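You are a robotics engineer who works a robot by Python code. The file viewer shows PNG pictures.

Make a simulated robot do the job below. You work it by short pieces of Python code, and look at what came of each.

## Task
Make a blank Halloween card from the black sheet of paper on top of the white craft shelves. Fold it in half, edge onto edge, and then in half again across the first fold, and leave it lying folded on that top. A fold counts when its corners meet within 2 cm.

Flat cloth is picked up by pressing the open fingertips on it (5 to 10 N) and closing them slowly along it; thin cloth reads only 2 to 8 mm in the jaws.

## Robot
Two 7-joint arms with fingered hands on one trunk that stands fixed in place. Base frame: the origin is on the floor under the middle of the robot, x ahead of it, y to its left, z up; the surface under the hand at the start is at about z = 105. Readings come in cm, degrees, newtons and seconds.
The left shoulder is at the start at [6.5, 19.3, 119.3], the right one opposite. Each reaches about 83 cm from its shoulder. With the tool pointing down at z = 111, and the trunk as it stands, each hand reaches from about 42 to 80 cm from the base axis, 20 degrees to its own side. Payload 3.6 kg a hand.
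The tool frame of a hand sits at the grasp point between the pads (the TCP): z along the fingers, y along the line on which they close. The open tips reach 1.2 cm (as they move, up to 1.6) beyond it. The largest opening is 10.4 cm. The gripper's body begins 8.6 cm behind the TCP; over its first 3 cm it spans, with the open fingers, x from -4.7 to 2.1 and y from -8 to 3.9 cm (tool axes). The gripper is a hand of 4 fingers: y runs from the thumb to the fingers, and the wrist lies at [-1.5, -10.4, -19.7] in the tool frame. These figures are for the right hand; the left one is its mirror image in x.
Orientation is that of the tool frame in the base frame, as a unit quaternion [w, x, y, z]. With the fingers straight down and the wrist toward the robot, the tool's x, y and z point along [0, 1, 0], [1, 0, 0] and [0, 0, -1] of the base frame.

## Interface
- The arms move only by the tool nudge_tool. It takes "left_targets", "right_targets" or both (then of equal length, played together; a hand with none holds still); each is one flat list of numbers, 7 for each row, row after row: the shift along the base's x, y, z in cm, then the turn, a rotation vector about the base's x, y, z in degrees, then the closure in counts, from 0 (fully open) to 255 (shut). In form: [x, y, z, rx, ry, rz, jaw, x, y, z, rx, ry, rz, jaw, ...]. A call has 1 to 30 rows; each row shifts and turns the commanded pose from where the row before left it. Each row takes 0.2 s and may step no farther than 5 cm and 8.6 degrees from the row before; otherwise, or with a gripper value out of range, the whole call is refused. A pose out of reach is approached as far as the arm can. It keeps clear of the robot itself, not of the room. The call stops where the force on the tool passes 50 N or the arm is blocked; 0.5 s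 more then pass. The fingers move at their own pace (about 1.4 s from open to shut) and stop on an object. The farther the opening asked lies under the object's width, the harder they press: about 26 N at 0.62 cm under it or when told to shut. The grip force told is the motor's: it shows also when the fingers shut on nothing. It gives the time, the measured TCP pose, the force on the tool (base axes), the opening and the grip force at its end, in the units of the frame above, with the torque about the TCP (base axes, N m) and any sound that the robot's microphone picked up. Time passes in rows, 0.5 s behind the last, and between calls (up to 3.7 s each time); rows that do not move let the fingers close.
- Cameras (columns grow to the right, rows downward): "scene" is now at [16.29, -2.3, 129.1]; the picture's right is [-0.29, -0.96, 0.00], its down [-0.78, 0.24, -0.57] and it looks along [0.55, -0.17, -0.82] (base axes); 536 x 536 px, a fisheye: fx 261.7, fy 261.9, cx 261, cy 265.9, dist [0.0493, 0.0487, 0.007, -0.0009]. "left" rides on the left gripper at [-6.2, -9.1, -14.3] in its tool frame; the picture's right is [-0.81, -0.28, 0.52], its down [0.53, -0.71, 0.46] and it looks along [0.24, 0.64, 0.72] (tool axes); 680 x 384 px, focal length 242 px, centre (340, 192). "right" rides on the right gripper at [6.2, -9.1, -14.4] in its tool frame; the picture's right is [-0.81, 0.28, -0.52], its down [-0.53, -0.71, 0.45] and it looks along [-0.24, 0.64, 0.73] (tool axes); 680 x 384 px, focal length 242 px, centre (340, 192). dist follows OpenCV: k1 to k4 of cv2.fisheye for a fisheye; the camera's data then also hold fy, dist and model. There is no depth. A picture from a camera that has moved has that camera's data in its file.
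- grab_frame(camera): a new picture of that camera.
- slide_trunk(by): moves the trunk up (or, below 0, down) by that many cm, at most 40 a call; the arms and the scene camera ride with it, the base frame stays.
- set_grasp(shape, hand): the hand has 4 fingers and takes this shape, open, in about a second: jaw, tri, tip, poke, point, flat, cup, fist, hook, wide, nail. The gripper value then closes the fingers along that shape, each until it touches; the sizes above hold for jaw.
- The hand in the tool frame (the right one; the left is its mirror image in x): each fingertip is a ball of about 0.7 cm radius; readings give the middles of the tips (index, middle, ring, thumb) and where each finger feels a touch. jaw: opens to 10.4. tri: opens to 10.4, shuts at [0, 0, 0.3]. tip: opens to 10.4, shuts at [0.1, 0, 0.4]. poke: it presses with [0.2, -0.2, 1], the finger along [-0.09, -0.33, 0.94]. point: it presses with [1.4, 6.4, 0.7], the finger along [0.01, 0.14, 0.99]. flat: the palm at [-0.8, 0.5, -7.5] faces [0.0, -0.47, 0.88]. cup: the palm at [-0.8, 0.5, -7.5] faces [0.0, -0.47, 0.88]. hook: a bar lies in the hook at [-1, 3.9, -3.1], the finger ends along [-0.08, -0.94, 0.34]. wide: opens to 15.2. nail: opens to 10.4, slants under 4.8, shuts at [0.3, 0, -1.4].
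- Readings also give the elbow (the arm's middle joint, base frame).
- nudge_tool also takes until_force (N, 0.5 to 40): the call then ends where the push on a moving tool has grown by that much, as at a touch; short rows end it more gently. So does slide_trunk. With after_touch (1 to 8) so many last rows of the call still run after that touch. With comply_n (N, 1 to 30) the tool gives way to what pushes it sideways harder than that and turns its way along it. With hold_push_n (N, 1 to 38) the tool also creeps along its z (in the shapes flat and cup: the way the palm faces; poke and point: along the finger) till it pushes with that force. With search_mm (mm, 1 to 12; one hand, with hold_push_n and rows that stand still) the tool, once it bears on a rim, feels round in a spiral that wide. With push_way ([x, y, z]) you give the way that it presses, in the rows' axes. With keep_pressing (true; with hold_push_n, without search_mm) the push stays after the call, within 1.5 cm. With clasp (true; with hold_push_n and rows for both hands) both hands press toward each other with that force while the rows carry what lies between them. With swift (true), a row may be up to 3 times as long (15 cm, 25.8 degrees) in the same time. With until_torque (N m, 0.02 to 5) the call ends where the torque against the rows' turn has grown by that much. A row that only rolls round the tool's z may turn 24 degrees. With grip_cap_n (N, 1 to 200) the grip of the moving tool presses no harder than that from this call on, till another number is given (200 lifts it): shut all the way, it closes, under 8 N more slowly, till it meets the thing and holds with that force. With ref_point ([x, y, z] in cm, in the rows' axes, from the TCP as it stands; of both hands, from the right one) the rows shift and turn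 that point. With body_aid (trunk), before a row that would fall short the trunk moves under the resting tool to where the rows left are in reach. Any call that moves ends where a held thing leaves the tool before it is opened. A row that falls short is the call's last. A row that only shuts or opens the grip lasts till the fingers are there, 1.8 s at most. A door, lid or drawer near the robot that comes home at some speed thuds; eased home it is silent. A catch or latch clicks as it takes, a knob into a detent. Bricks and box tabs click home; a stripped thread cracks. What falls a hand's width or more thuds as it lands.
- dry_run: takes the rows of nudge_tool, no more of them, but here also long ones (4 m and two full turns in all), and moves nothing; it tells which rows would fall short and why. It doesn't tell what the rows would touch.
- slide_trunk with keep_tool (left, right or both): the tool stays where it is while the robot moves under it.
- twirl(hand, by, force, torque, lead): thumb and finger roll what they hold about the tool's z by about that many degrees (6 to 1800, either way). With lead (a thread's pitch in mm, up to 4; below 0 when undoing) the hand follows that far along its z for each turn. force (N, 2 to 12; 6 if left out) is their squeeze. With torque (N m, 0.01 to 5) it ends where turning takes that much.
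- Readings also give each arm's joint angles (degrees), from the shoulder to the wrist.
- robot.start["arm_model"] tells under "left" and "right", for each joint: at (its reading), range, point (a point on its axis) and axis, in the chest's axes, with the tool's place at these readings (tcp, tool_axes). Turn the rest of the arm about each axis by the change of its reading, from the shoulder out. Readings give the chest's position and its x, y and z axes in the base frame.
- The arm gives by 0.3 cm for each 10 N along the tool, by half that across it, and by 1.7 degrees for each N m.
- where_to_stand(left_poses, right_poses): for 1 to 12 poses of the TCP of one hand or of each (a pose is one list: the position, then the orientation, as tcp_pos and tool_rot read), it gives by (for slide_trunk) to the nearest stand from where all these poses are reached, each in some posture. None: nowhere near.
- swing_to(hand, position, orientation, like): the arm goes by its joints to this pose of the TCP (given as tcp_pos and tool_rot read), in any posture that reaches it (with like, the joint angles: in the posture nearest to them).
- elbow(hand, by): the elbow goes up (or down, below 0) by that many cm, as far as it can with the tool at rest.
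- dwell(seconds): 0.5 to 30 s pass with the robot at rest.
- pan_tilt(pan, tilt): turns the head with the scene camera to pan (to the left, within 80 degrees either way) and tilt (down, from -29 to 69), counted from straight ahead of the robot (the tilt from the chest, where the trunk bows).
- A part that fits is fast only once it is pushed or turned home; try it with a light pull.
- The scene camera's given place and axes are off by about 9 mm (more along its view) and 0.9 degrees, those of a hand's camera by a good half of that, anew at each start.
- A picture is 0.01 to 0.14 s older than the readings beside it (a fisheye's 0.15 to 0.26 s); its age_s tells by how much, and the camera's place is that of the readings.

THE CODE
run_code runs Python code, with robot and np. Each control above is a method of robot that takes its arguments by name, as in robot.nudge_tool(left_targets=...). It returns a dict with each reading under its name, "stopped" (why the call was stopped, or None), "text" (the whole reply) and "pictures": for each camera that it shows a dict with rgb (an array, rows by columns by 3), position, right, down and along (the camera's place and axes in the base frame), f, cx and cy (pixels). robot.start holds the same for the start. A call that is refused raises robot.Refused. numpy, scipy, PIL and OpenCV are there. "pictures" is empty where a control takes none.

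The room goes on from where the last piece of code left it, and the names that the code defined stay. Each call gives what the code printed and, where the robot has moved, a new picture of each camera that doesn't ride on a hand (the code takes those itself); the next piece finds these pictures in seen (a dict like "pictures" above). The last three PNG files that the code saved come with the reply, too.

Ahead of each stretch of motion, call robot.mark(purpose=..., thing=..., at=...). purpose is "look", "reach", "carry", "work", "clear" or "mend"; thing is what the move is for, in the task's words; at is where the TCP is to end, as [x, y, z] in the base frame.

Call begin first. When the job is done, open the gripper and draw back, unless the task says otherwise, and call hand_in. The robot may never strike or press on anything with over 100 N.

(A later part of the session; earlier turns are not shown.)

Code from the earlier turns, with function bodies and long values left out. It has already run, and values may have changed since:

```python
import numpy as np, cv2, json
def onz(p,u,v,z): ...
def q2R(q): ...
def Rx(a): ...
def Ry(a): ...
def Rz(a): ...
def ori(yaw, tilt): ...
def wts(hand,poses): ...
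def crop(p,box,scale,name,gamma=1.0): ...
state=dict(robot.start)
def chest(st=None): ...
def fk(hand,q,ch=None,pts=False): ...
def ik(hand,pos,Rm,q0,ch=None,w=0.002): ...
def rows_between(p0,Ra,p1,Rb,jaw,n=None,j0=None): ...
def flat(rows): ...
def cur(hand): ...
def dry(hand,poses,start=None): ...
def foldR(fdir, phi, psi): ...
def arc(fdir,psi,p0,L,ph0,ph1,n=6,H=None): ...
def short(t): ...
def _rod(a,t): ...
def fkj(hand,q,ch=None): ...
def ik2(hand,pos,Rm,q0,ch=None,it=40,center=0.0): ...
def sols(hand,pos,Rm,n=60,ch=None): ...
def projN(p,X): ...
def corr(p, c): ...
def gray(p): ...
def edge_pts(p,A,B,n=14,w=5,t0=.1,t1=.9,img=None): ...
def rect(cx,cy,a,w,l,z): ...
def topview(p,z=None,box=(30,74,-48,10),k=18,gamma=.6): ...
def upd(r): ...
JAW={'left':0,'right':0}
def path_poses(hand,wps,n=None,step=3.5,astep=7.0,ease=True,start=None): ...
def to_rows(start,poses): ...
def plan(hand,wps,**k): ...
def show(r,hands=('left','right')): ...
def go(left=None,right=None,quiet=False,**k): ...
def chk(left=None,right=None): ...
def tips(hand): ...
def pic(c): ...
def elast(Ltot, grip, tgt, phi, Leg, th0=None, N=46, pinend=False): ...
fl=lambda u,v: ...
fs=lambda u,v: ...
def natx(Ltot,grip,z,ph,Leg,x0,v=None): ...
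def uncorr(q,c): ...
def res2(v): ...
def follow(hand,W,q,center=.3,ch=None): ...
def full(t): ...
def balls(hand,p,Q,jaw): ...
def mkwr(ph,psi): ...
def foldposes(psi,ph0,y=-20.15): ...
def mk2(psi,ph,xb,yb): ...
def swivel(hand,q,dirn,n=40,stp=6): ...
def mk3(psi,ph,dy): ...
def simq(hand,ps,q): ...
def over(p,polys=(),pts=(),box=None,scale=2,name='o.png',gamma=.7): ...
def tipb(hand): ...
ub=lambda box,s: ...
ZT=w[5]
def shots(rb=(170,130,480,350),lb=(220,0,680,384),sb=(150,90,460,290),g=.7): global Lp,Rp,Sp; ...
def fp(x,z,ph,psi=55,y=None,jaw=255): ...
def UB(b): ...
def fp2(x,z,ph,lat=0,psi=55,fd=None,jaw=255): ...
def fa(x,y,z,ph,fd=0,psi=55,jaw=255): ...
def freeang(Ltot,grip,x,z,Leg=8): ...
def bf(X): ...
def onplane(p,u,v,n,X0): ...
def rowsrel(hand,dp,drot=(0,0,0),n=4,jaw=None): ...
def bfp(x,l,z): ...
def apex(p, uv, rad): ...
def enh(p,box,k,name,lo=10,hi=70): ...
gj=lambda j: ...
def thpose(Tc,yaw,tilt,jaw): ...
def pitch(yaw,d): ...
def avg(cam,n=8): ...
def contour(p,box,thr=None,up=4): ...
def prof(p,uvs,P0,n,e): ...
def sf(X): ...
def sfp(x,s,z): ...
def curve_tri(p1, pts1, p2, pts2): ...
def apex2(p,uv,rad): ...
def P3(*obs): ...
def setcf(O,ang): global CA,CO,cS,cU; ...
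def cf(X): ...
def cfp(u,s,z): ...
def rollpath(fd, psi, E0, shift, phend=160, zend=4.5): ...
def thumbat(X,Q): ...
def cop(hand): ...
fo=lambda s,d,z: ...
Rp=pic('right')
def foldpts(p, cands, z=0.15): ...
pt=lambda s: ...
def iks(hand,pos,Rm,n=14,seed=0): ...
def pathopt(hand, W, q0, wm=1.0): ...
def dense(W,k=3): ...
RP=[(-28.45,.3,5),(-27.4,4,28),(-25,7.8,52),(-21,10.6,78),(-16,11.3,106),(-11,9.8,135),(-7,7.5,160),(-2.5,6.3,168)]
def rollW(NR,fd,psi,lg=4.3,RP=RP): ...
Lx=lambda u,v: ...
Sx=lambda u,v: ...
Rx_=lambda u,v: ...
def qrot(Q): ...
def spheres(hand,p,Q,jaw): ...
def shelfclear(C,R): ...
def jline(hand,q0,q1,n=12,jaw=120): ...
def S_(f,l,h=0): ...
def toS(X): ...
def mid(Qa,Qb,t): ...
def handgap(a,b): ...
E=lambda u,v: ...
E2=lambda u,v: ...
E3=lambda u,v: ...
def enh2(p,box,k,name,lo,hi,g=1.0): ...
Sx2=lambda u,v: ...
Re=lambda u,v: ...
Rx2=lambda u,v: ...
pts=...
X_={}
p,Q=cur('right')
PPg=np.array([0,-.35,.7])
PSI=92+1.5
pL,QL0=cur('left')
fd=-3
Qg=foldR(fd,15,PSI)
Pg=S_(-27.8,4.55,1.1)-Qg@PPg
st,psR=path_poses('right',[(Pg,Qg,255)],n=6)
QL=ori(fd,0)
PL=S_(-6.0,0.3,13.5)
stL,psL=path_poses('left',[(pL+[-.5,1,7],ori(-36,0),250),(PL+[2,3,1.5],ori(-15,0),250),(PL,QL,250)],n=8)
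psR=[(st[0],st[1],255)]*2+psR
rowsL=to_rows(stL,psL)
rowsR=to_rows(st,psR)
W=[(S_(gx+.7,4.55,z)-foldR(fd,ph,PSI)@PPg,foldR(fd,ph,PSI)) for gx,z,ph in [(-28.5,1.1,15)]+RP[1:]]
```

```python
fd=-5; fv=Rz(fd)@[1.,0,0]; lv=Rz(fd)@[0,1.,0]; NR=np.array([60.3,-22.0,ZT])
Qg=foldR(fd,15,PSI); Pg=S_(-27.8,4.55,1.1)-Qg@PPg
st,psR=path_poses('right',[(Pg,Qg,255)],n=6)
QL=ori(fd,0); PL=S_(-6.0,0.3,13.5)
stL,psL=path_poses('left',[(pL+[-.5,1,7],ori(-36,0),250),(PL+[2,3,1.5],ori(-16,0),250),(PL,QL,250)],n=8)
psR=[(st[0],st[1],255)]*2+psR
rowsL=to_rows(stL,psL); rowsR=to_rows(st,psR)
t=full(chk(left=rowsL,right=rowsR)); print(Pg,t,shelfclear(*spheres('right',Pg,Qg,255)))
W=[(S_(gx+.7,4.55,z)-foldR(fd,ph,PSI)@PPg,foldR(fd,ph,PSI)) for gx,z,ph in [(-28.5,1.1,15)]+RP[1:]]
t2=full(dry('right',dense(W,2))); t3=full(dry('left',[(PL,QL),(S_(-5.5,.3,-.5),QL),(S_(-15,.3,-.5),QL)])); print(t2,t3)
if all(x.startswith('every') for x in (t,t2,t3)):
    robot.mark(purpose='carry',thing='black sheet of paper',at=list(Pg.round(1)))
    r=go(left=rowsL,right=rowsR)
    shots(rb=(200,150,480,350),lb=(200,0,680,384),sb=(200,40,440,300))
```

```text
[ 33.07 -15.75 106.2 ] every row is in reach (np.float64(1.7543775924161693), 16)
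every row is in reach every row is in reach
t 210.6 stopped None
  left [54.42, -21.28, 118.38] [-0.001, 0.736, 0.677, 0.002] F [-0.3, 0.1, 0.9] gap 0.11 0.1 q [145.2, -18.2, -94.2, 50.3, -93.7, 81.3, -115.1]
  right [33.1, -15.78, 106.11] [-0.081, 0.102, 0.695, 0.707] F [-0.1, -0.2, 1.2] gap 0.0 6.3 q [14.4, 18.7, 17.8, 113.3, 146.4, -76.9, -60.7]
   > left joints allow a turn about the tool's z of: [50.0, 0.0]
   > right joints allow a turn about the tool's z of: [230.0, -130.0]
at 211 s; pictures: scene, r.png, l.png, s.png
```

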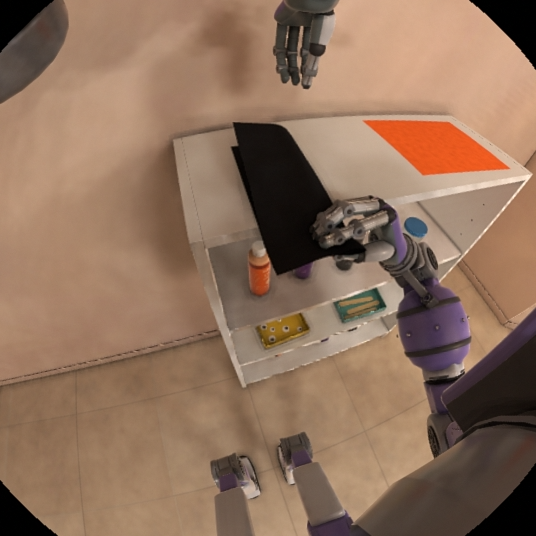

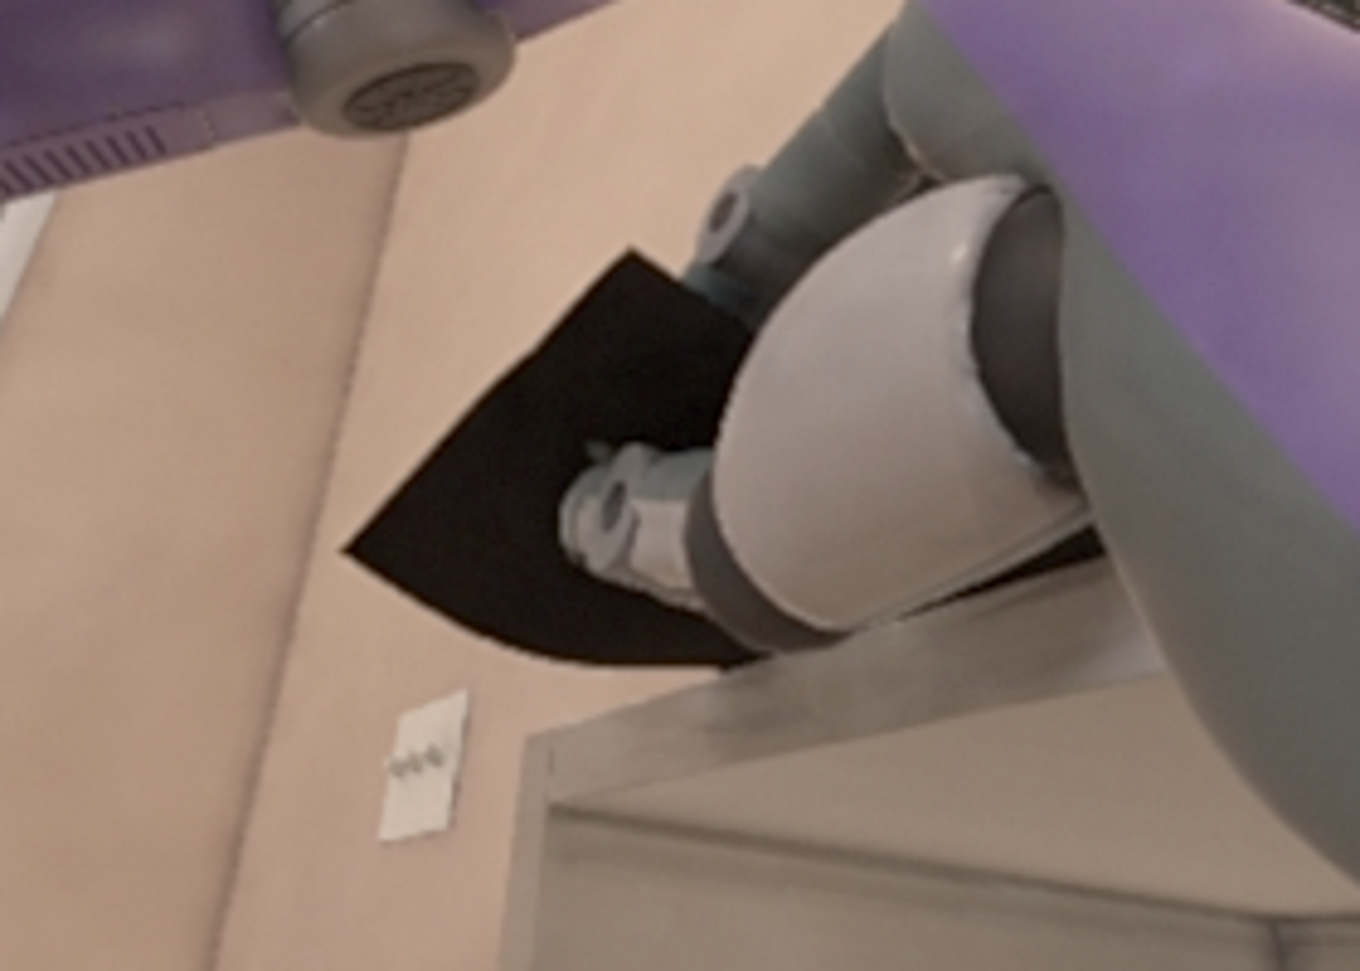

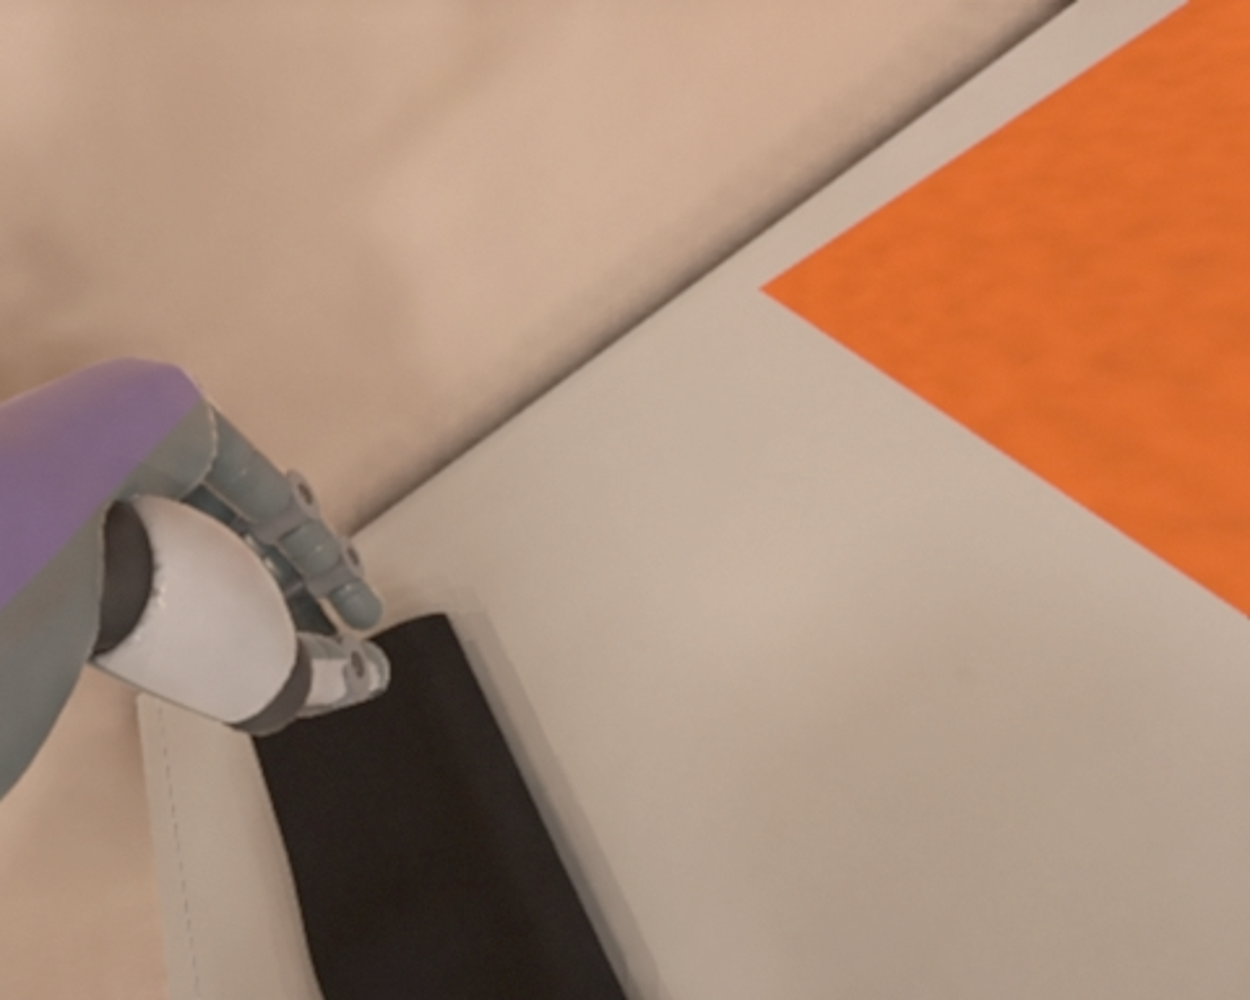

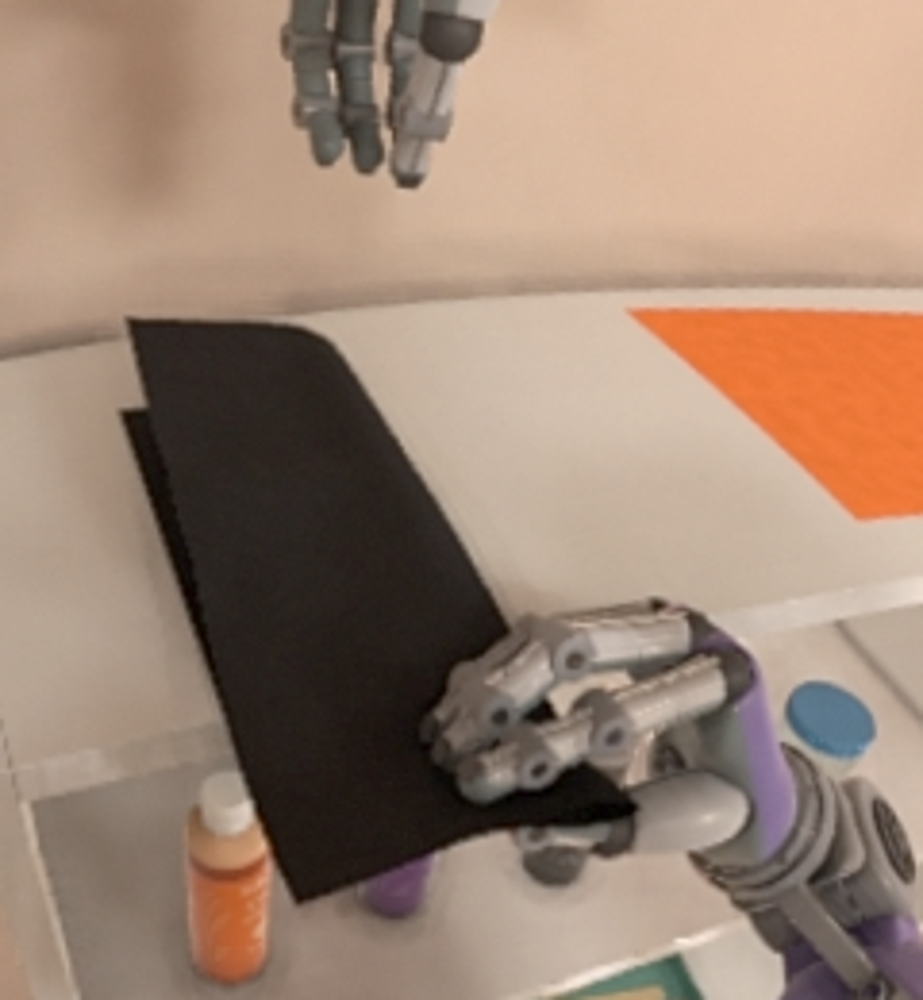

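```python
S3_=avg('scene',12); L3_=avg('left',8)
enh2(S3_,(220,110,345,230),9,'se.png',5,70,.8)
enh2(L3_,(280,220,460,384),6,'le.png',5,70,.8)
```

```text
at 211 s; pictures: se.png, le.png
```

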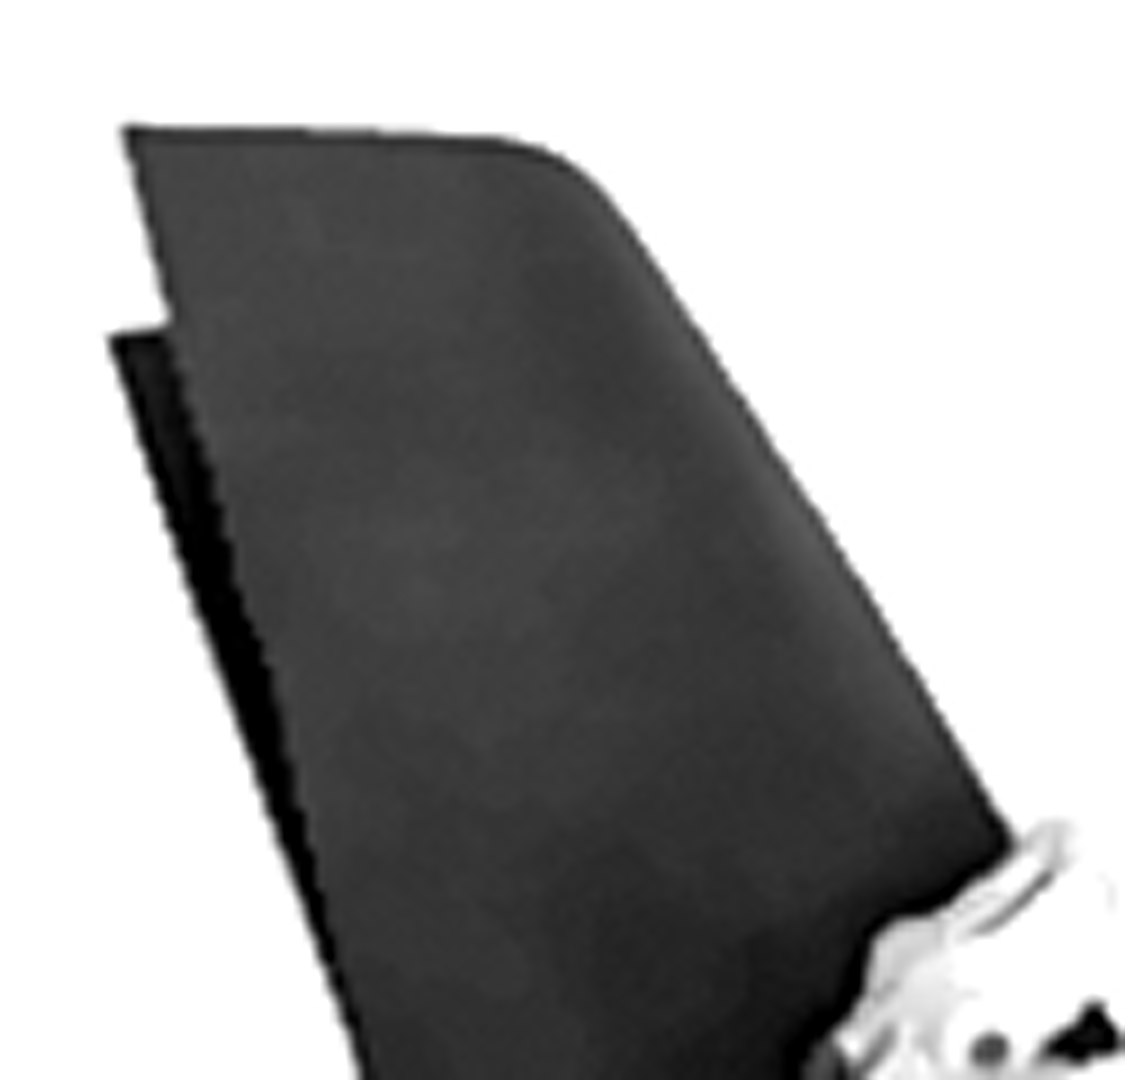

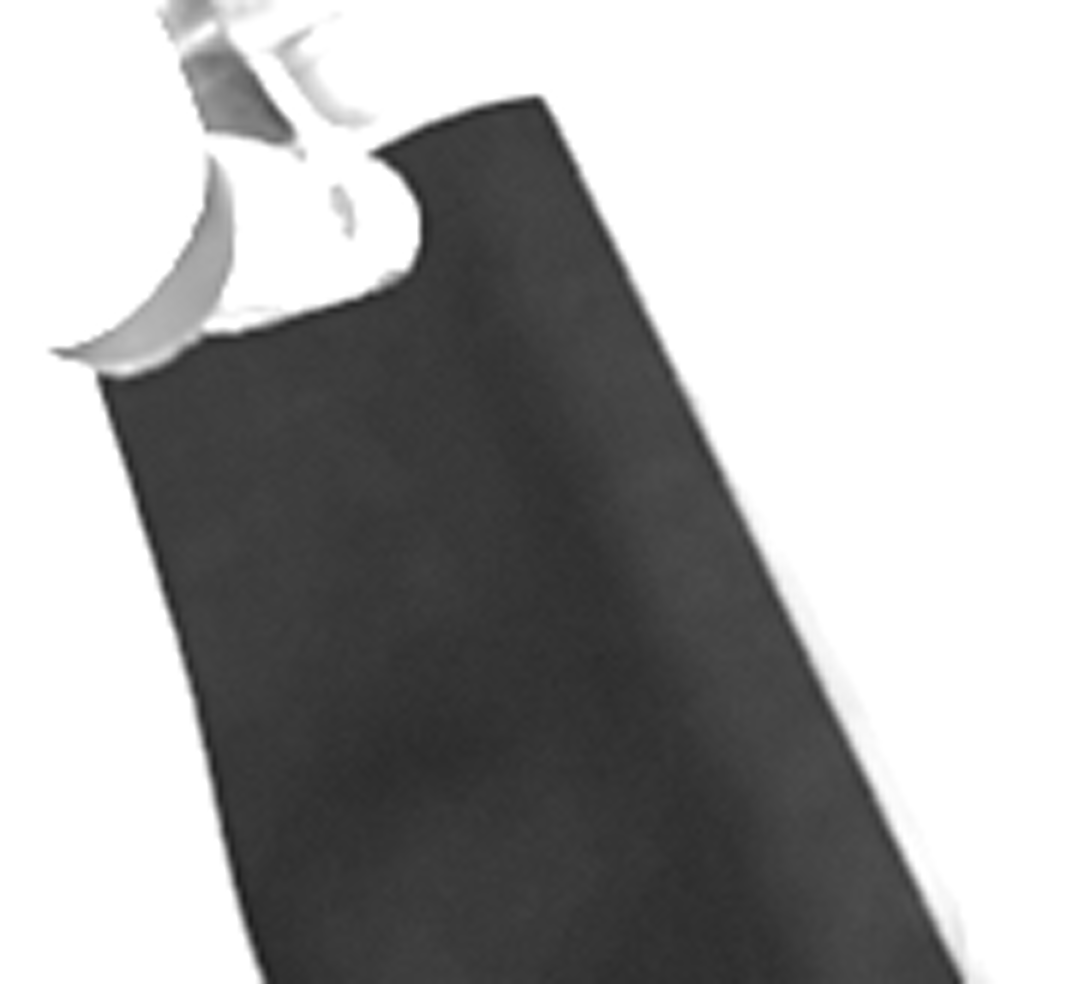

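```python
Es=lambda u,v:(220+(u+.5)/9-.5,110+(v+.5)/9-.5); El=lambda u,v:(280+(u+.5)/6-.5,220+(v+.5)/6-.5)
sc=[Es(*x) for x in [(117,123),(300,127),(420,132),(500,137),(550,149),(590,173),(615,203),(650,255),(700,325),(760,420),(830,520),(900,645),(960,750),(1015,845)]]
for X,e in curve_tri(L3_,[El(*x) for x in [(372,150),(420,125),(470,107),(510,98),(542,95)]],S3_,sc[:9]): print('end',toS(X),e)
for X,e in curve_tri(L3_,[El(*x) for x in [(542,95),(620,260),(700,425),(790,610),(880,810),(962,980)]],S3_,sc[5:]): print('crease',toS(X),e)
for X,e in curve_tri(L3_,[El(*x) for x in [(97,372),(160,570),(210,770),(262,980)]],S3_,[Es(*x) for x in [(117,123),(168,325),(215,490),(260,660),(300,830),(355,1050)]]): print('edge',toS(X),e)
print(toS(onz(S3_,*Es(103,335),ZT+.05)),toS(onz(S3_,*Es(355,1060),ZT+.05)))
print(toS(L3_['position']))
```

```text
end [-0.6   4.05  3.72] 0.02
end [-0.56  2.93  3.53] 0.01
end [-0.6   1.88  3.18] 0.01
end [-0.61  1.16  2.68] 0.01
end [-0.6   0.66  2.14] 0.0
crease [-0.61  0.66  2.13] 0.01
crease [-4.45  0.53  1.99] 0.02
crease [-7.71  0.42  1.82] 0.02
crease [-10.85   0.32   1.66] 0.01
crease [-13.72   0.3    1.68] 0.02
crease [-15.87   0.25   1.41] 0.0
edge [-2.49 10.87  4.83] 0.01
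edge [-6.28 10.88  3.82] 0.01
edge [-9.67 10.89  3.4 ] 0.02
edge [-12.78  10.91   2.93] 0.0
[-0.66 11.43  0.05] [-22.59  10.91   0.05]
[-15.35  -6.61  28.42]
at 211 s; pictures: none, as the robot has not moved
```

```python
robot.mark(purpose='reach',thing='fold of the black sheet',at=list(S_(-6,.7,1.4).round(1)))
r=upd(robot.set_grasp(shape='tip',hand='left')); JAW['left']=0
print(r['left_fingertips'],r['left_finger_gap'],r['left_tcp_pos'])
pL,Q=cur('left')
rows=plan('left',[(S_(-6.0,1.2,7.5),ori(fd-1,0),245)],n=6)
for x in rows: x[6]=245
print(full(chk(left=rows)))
r=go(left=rows); print(r['left_fingertips'])
shots(rb=(200,150,480,350),lb=(200,100,560,384),sb=(200,40,440,300))
```

```text
[[-0.1, 5.81, 0.13], [0.92, -0.52, -4.57], [2.45, -0.81, -5.26], [0.02, -5.79, 0.23]] 9.78 [54.46, -21.26, 118.37]
every row is in reach
t 213.6 stopped None
  left [54.5, -20.27, 112.41] [0.0, 0.743, 0.67, 0.002] F [0.3, -1.3, 0.5] gap 0.79 0.1 q [136.9, -12.9, -94.6, 63.1, -102.6, 78.9, -107.5]
   > left joints allow a turn about the tool's z of: [50.0, -10.0]
[[-0.04, 0.84, 0.43], [0.92, -0.39, -4.68], [2.53, -0.68, -5.58], [-0.03, -1.08, 0.31]]
at 214 s; pictures: scene, r.png, l.png, s.png
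```

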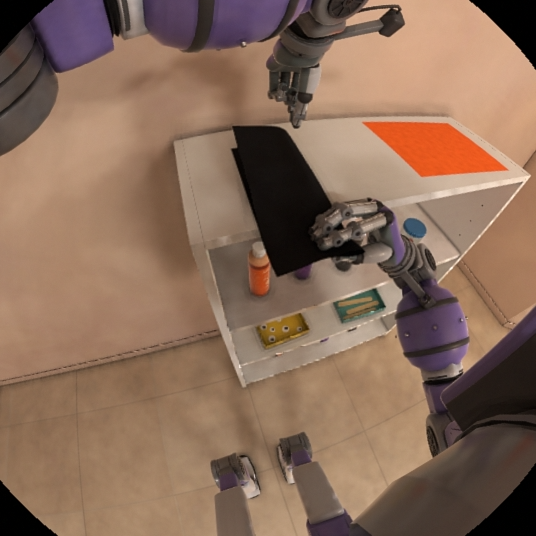

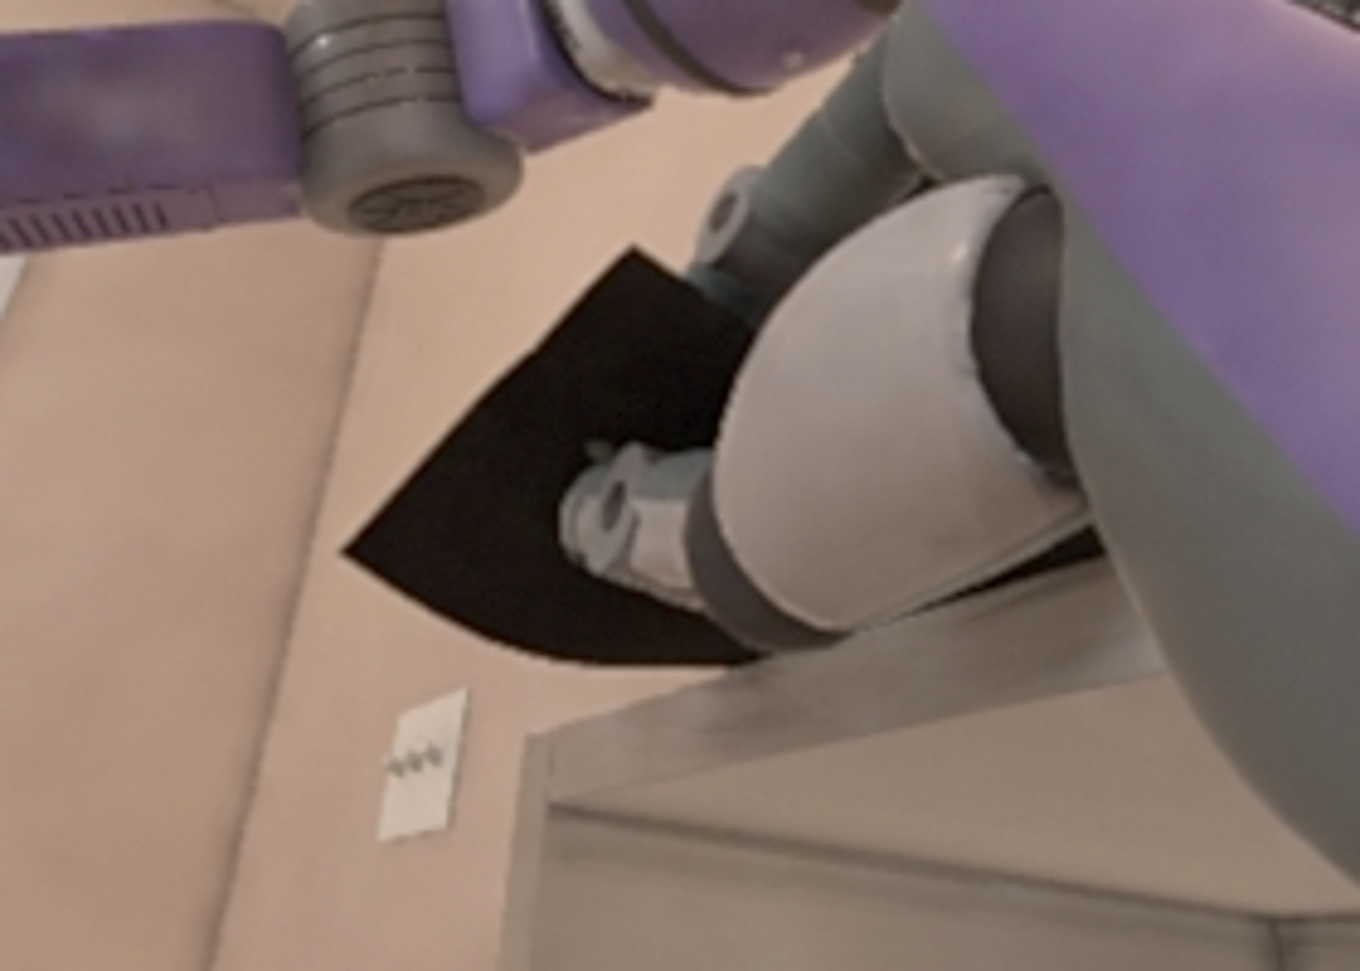

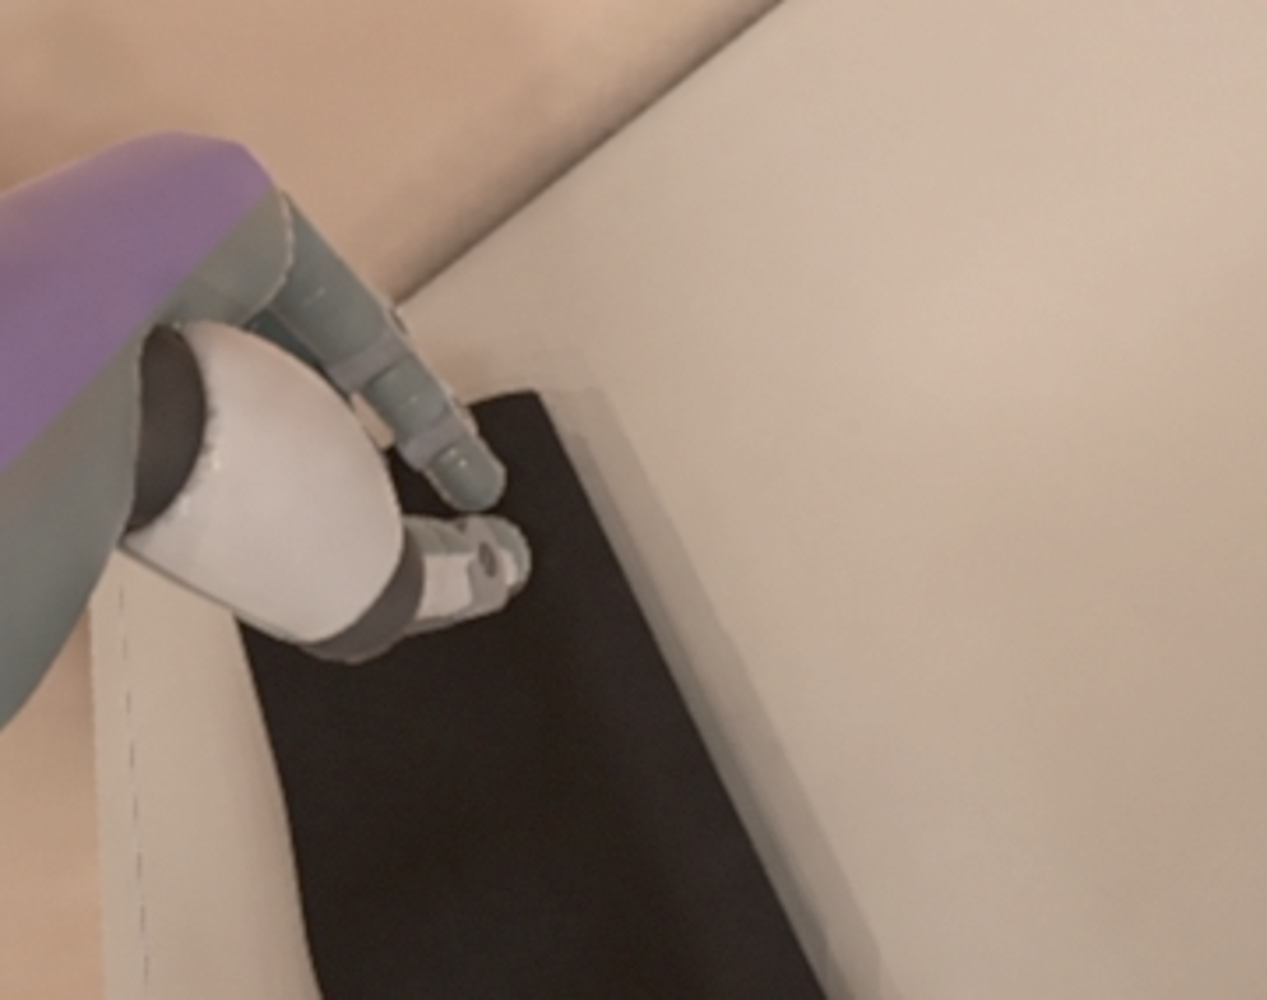

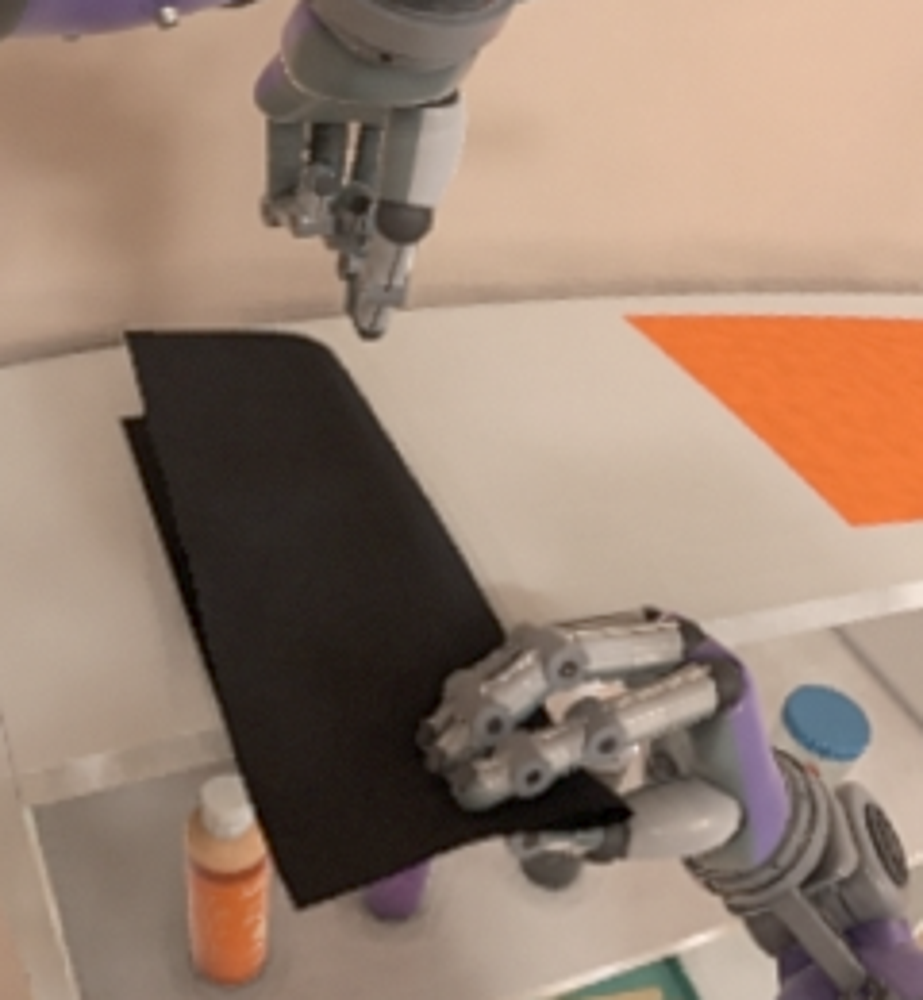

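```python
QL=ori(-3.6,0)
st,ps=path_poses('left',[(S_(-6.2,1.15,4.0),QL,245)],n=2,ease=False)
ps+=[(S_(-6.2,l_,h_),QL,245) for l_,h_ in ((.95,3.2),(.7,2.4),(.55,1.8),(.5,1.4),(.5,1.1),(.5,.8))]
robot.mark(purpose='work',thing='fold of the black sheet',at=list(S_(-6.2,.5,1.4).round(1)))
r=go(left=to_rows(st,ps),until_force=3); print(r['left_fingertips'],r.get('left_touch'),toS(cur('left')[0]))
shots(rb=(200,150,480,350),lb=(250,160,500,384),sb=(200,80,400,290))
```

```text
t 217.0 stopped stopped in row 8 (left hand): the force on the tool changed by as much as was asked; the commanded pose now lies on the row's line, as far along as the tool got
  left [54.05, -20.86, 106.3] [0.001, 0.73, 0.683, -0.002] F [-0.2, 0.1, 0.9] gap 0.18 0.1 q [129.5, -13.4, -92.3, 66.0, -112.2, 81.3, -101.9]
   > left joints allow a turn about the tool's z of: [50.0, -10.0]
   > stopped in row 8 (left hand): the force on the tool changed by as much as was asked; the commanded pose now lies on the row's line, as far along as the tool got
[[-0.04, 0.84, 0.43], [0.92, -0.39, -4.68], [2.53, -0.68, -5.58], [0.01, -0.93, 0.39]] None [-6.33  0.59  1.53]
at 217 s; pictures: scene, r.png, l.png, s.png
```

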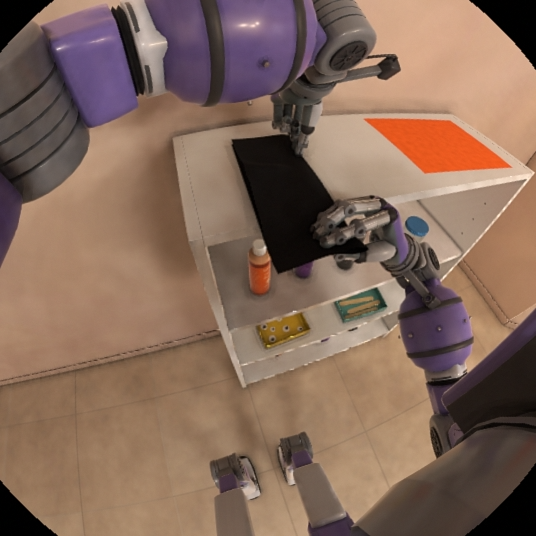

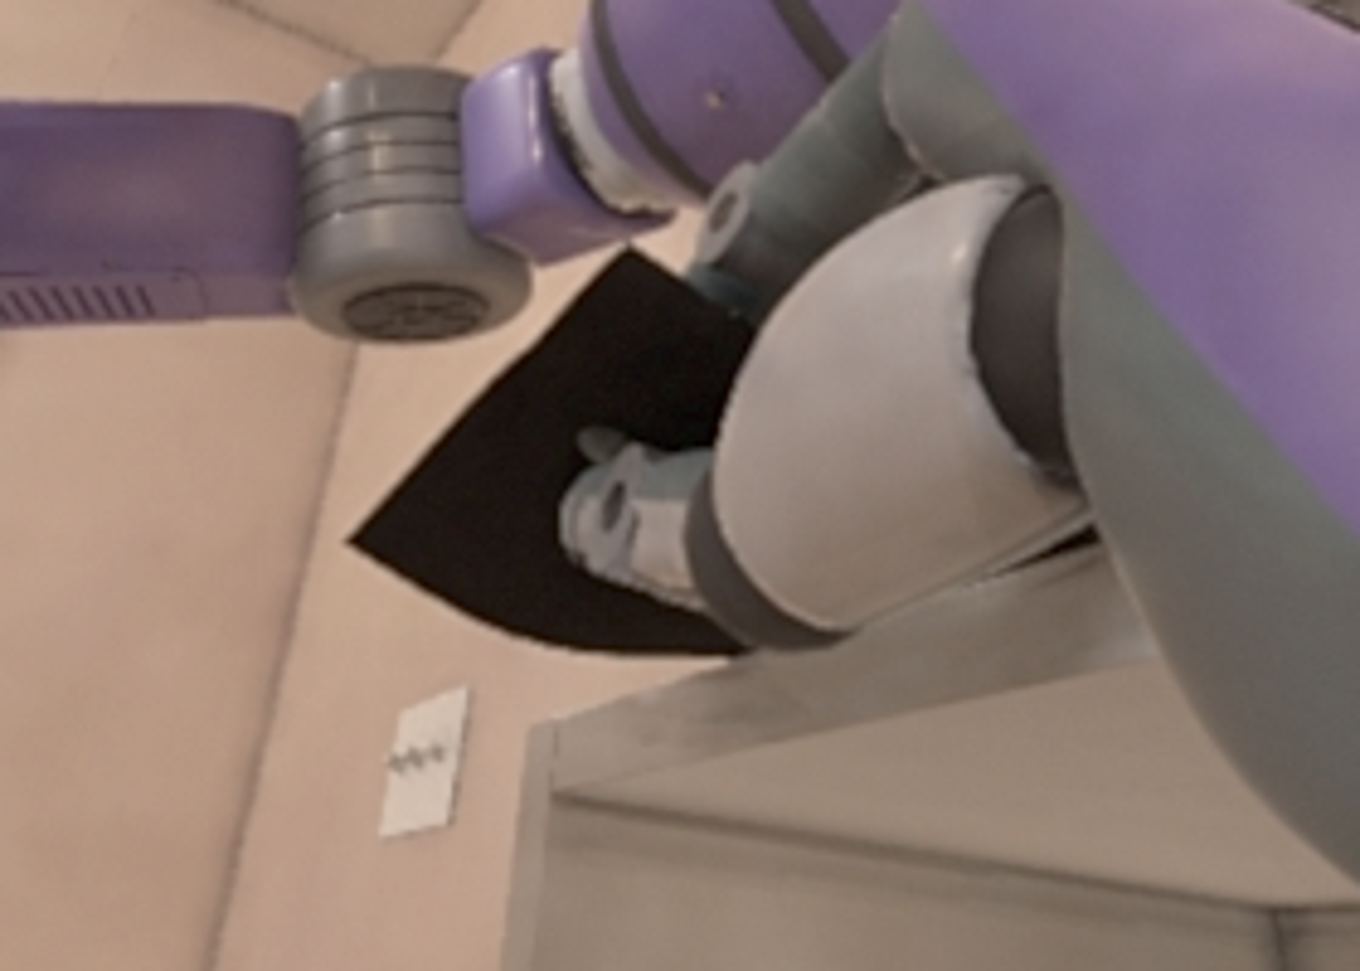

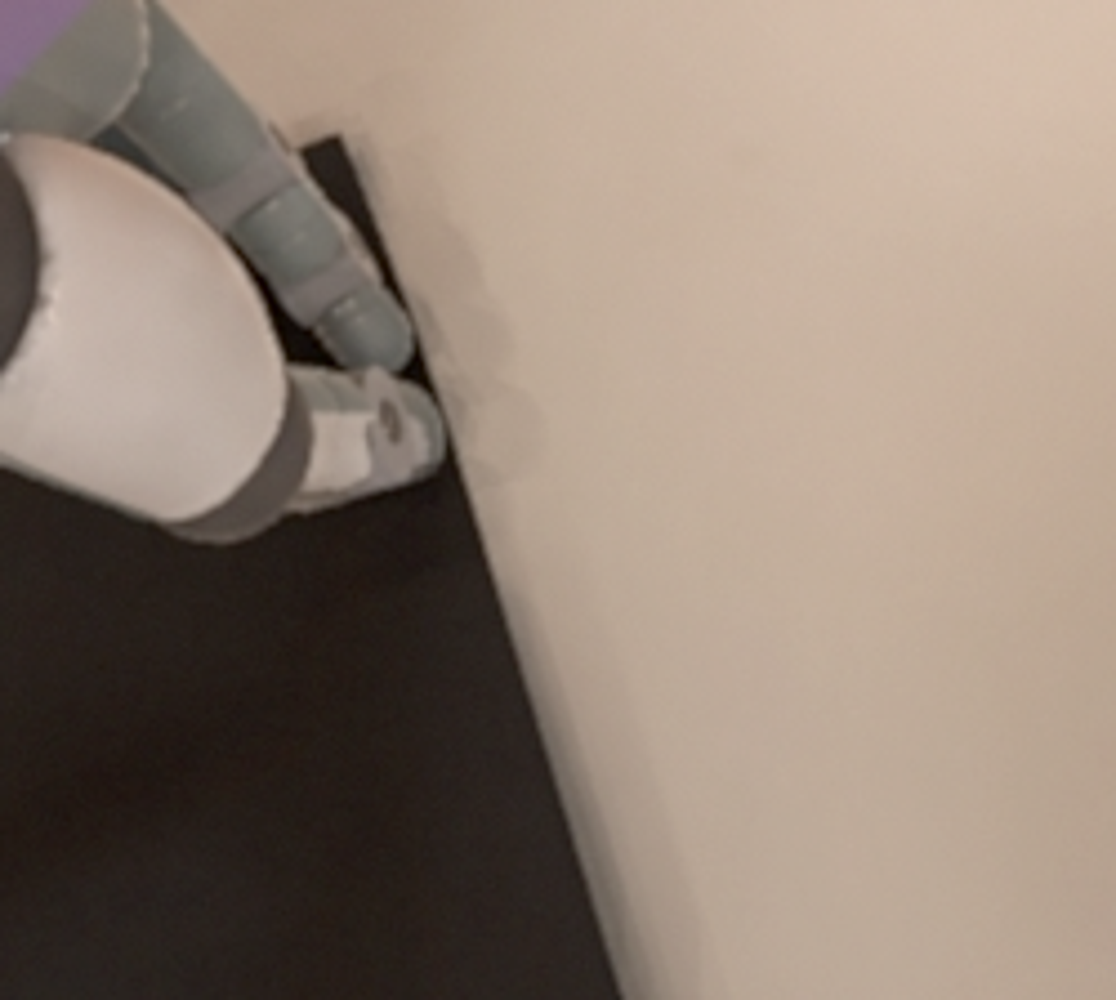

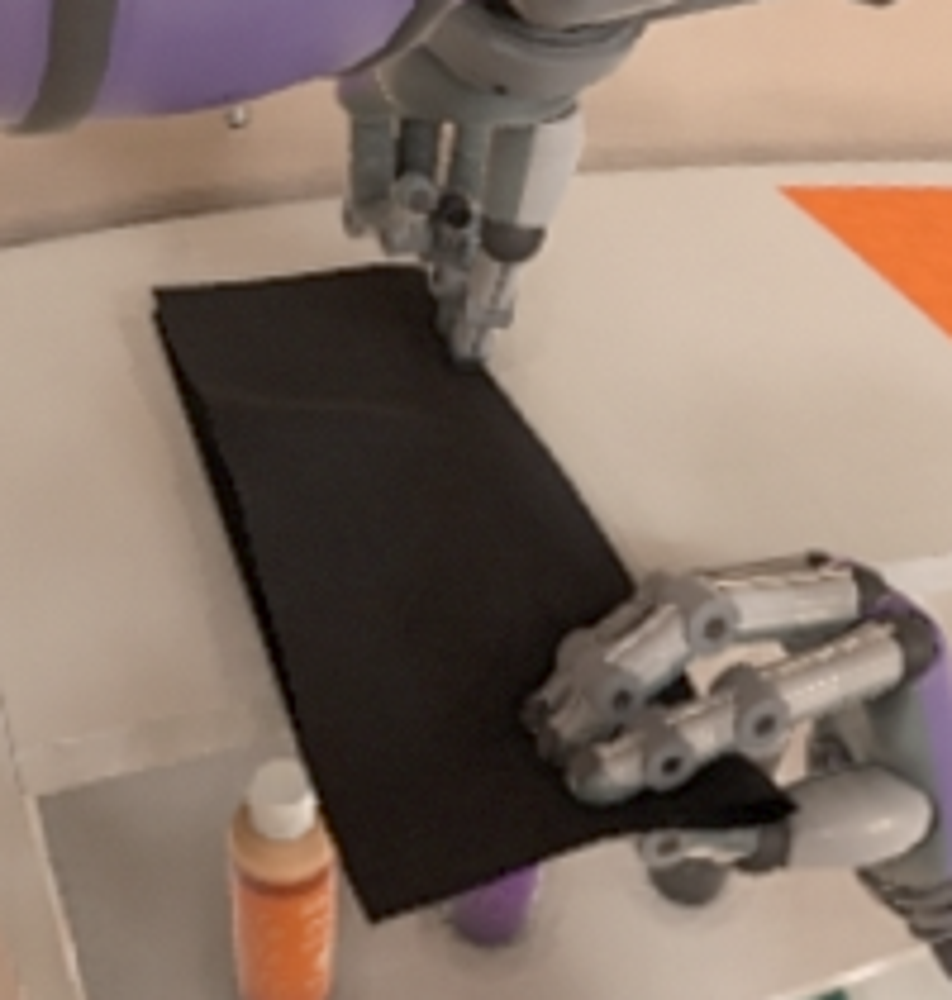

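```python
def edgepts(p,hand,vs,u0,z=.15,win=25):
    g=p['rgb'].astype(np.float32).mean(2); out=[]; P,Q=cur(hand)
    for v,u in zip(vs,u0):
        u=int(u); seg=g[v,u-6:u+win]; th=(seg.min()+np.percentile(seg,80))/2
        idx=[i for i in range(len(seg)-1) if (seg[i]-th)*(seg[i+1]-th)<0]
        if not idx: continue
        i=idx[-1]; X=onz(p,u-6+i+(th-seg[i])/(seg[i+1]-seg[i]),v,ZT+z); out.append(np.r_[(Q.T@(X-P))[:2],toS(X)[:2]])
    return np.array(out).round(2)
La_=avg('left',4); k=1000/224
vs=[195,205,215,225,243,270,285,300,320,350,380]; us=[250+x/k for x in np.interp([(v-160)*k for v in vs],[135,365,490,700,1000],[342,425,465,533,620])]
print(edgepts(La_,'left',vs,us))
print('tip pixels',[projN(La_,t).round(1) for t in tips('left')[[0,3]]],[ (projN(La_,t)-[250,160])*k for t in tips('left')[[0,3]]])
```

```text
[[ -0.45   5.42  -0.9    0.25]
 [ -0.48   4.15  -2.17   0.19]
 [ -0.5    2.97  -3.35   0.15]
 [ -0.56   1.84  -4.47   0.06]
 [ -0.56   0.07  -6.24   0.03]
 [ -0.5   -2.22  -8.54   0.04]
 [ -0.46  -3.34  -9.66   0.06]
 [ -0.46  -4.39 -10.71   0.03]
 [ -0.46  -5.67 -11.99   0.01]
 [ -0.38  -7.33 -13.65   0.05]
 [ -0.33  -8.79 -15.11   0.07]]
tip pixels [array([332.2, 234.1]), array([337.4, 254. ])] [array([367.02, 330.89]), array([390.19, 419.62])]
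at 217 s; pictures: none, as the robot has not moved
```

```python
rows=[[0,0,0,0,0,0,245]]*4+[[0,0,0,0,0,0,j] for j in (215,185,155,125,95,65,35,10,10,10)]
r=go(left=rows,hold_push_n=28); print(r['left_fingertips'],r.get('left_touch'),toS(cur('left')[0]),r['left_ft_torque'],toS(cop('left')))
shots(rb=(200,150,480,350),lb=(250,140,520,384),sb=(200,80,400,290))
```

```text
t 228.2 stopped None
  left [54.11, -20.8, 105.84] [0.0, 0.729, 0.685, -0.005] F [1.0, -0.2, 23.4] gap 9.57 3.5 q [128.9, -13.4, -92.7, 65.7, -112.4, 80.9, -101.7]
   > left_mean force: [0.88, -0.33, 17.95]
   > right_mean force: [0.07, -0.02, 0.04]
   > left joints allow a turn about the tool's z of: [50.0, -10.0]
[[-0.05, 5.38, 0.37], [0.84, -0.37, -5.18], [2.46, -0.66, -5.96], [0.14, -5.97, 0.11]] [[0.05, 5.43, 0.81], None, None, None] [-6.27  0.66  1.07] [0.04, 0.31, 0.03] [-7.64  0.71  0.2 ]
at 228 s; pictures: scene, r.png, l.png, s.png
```

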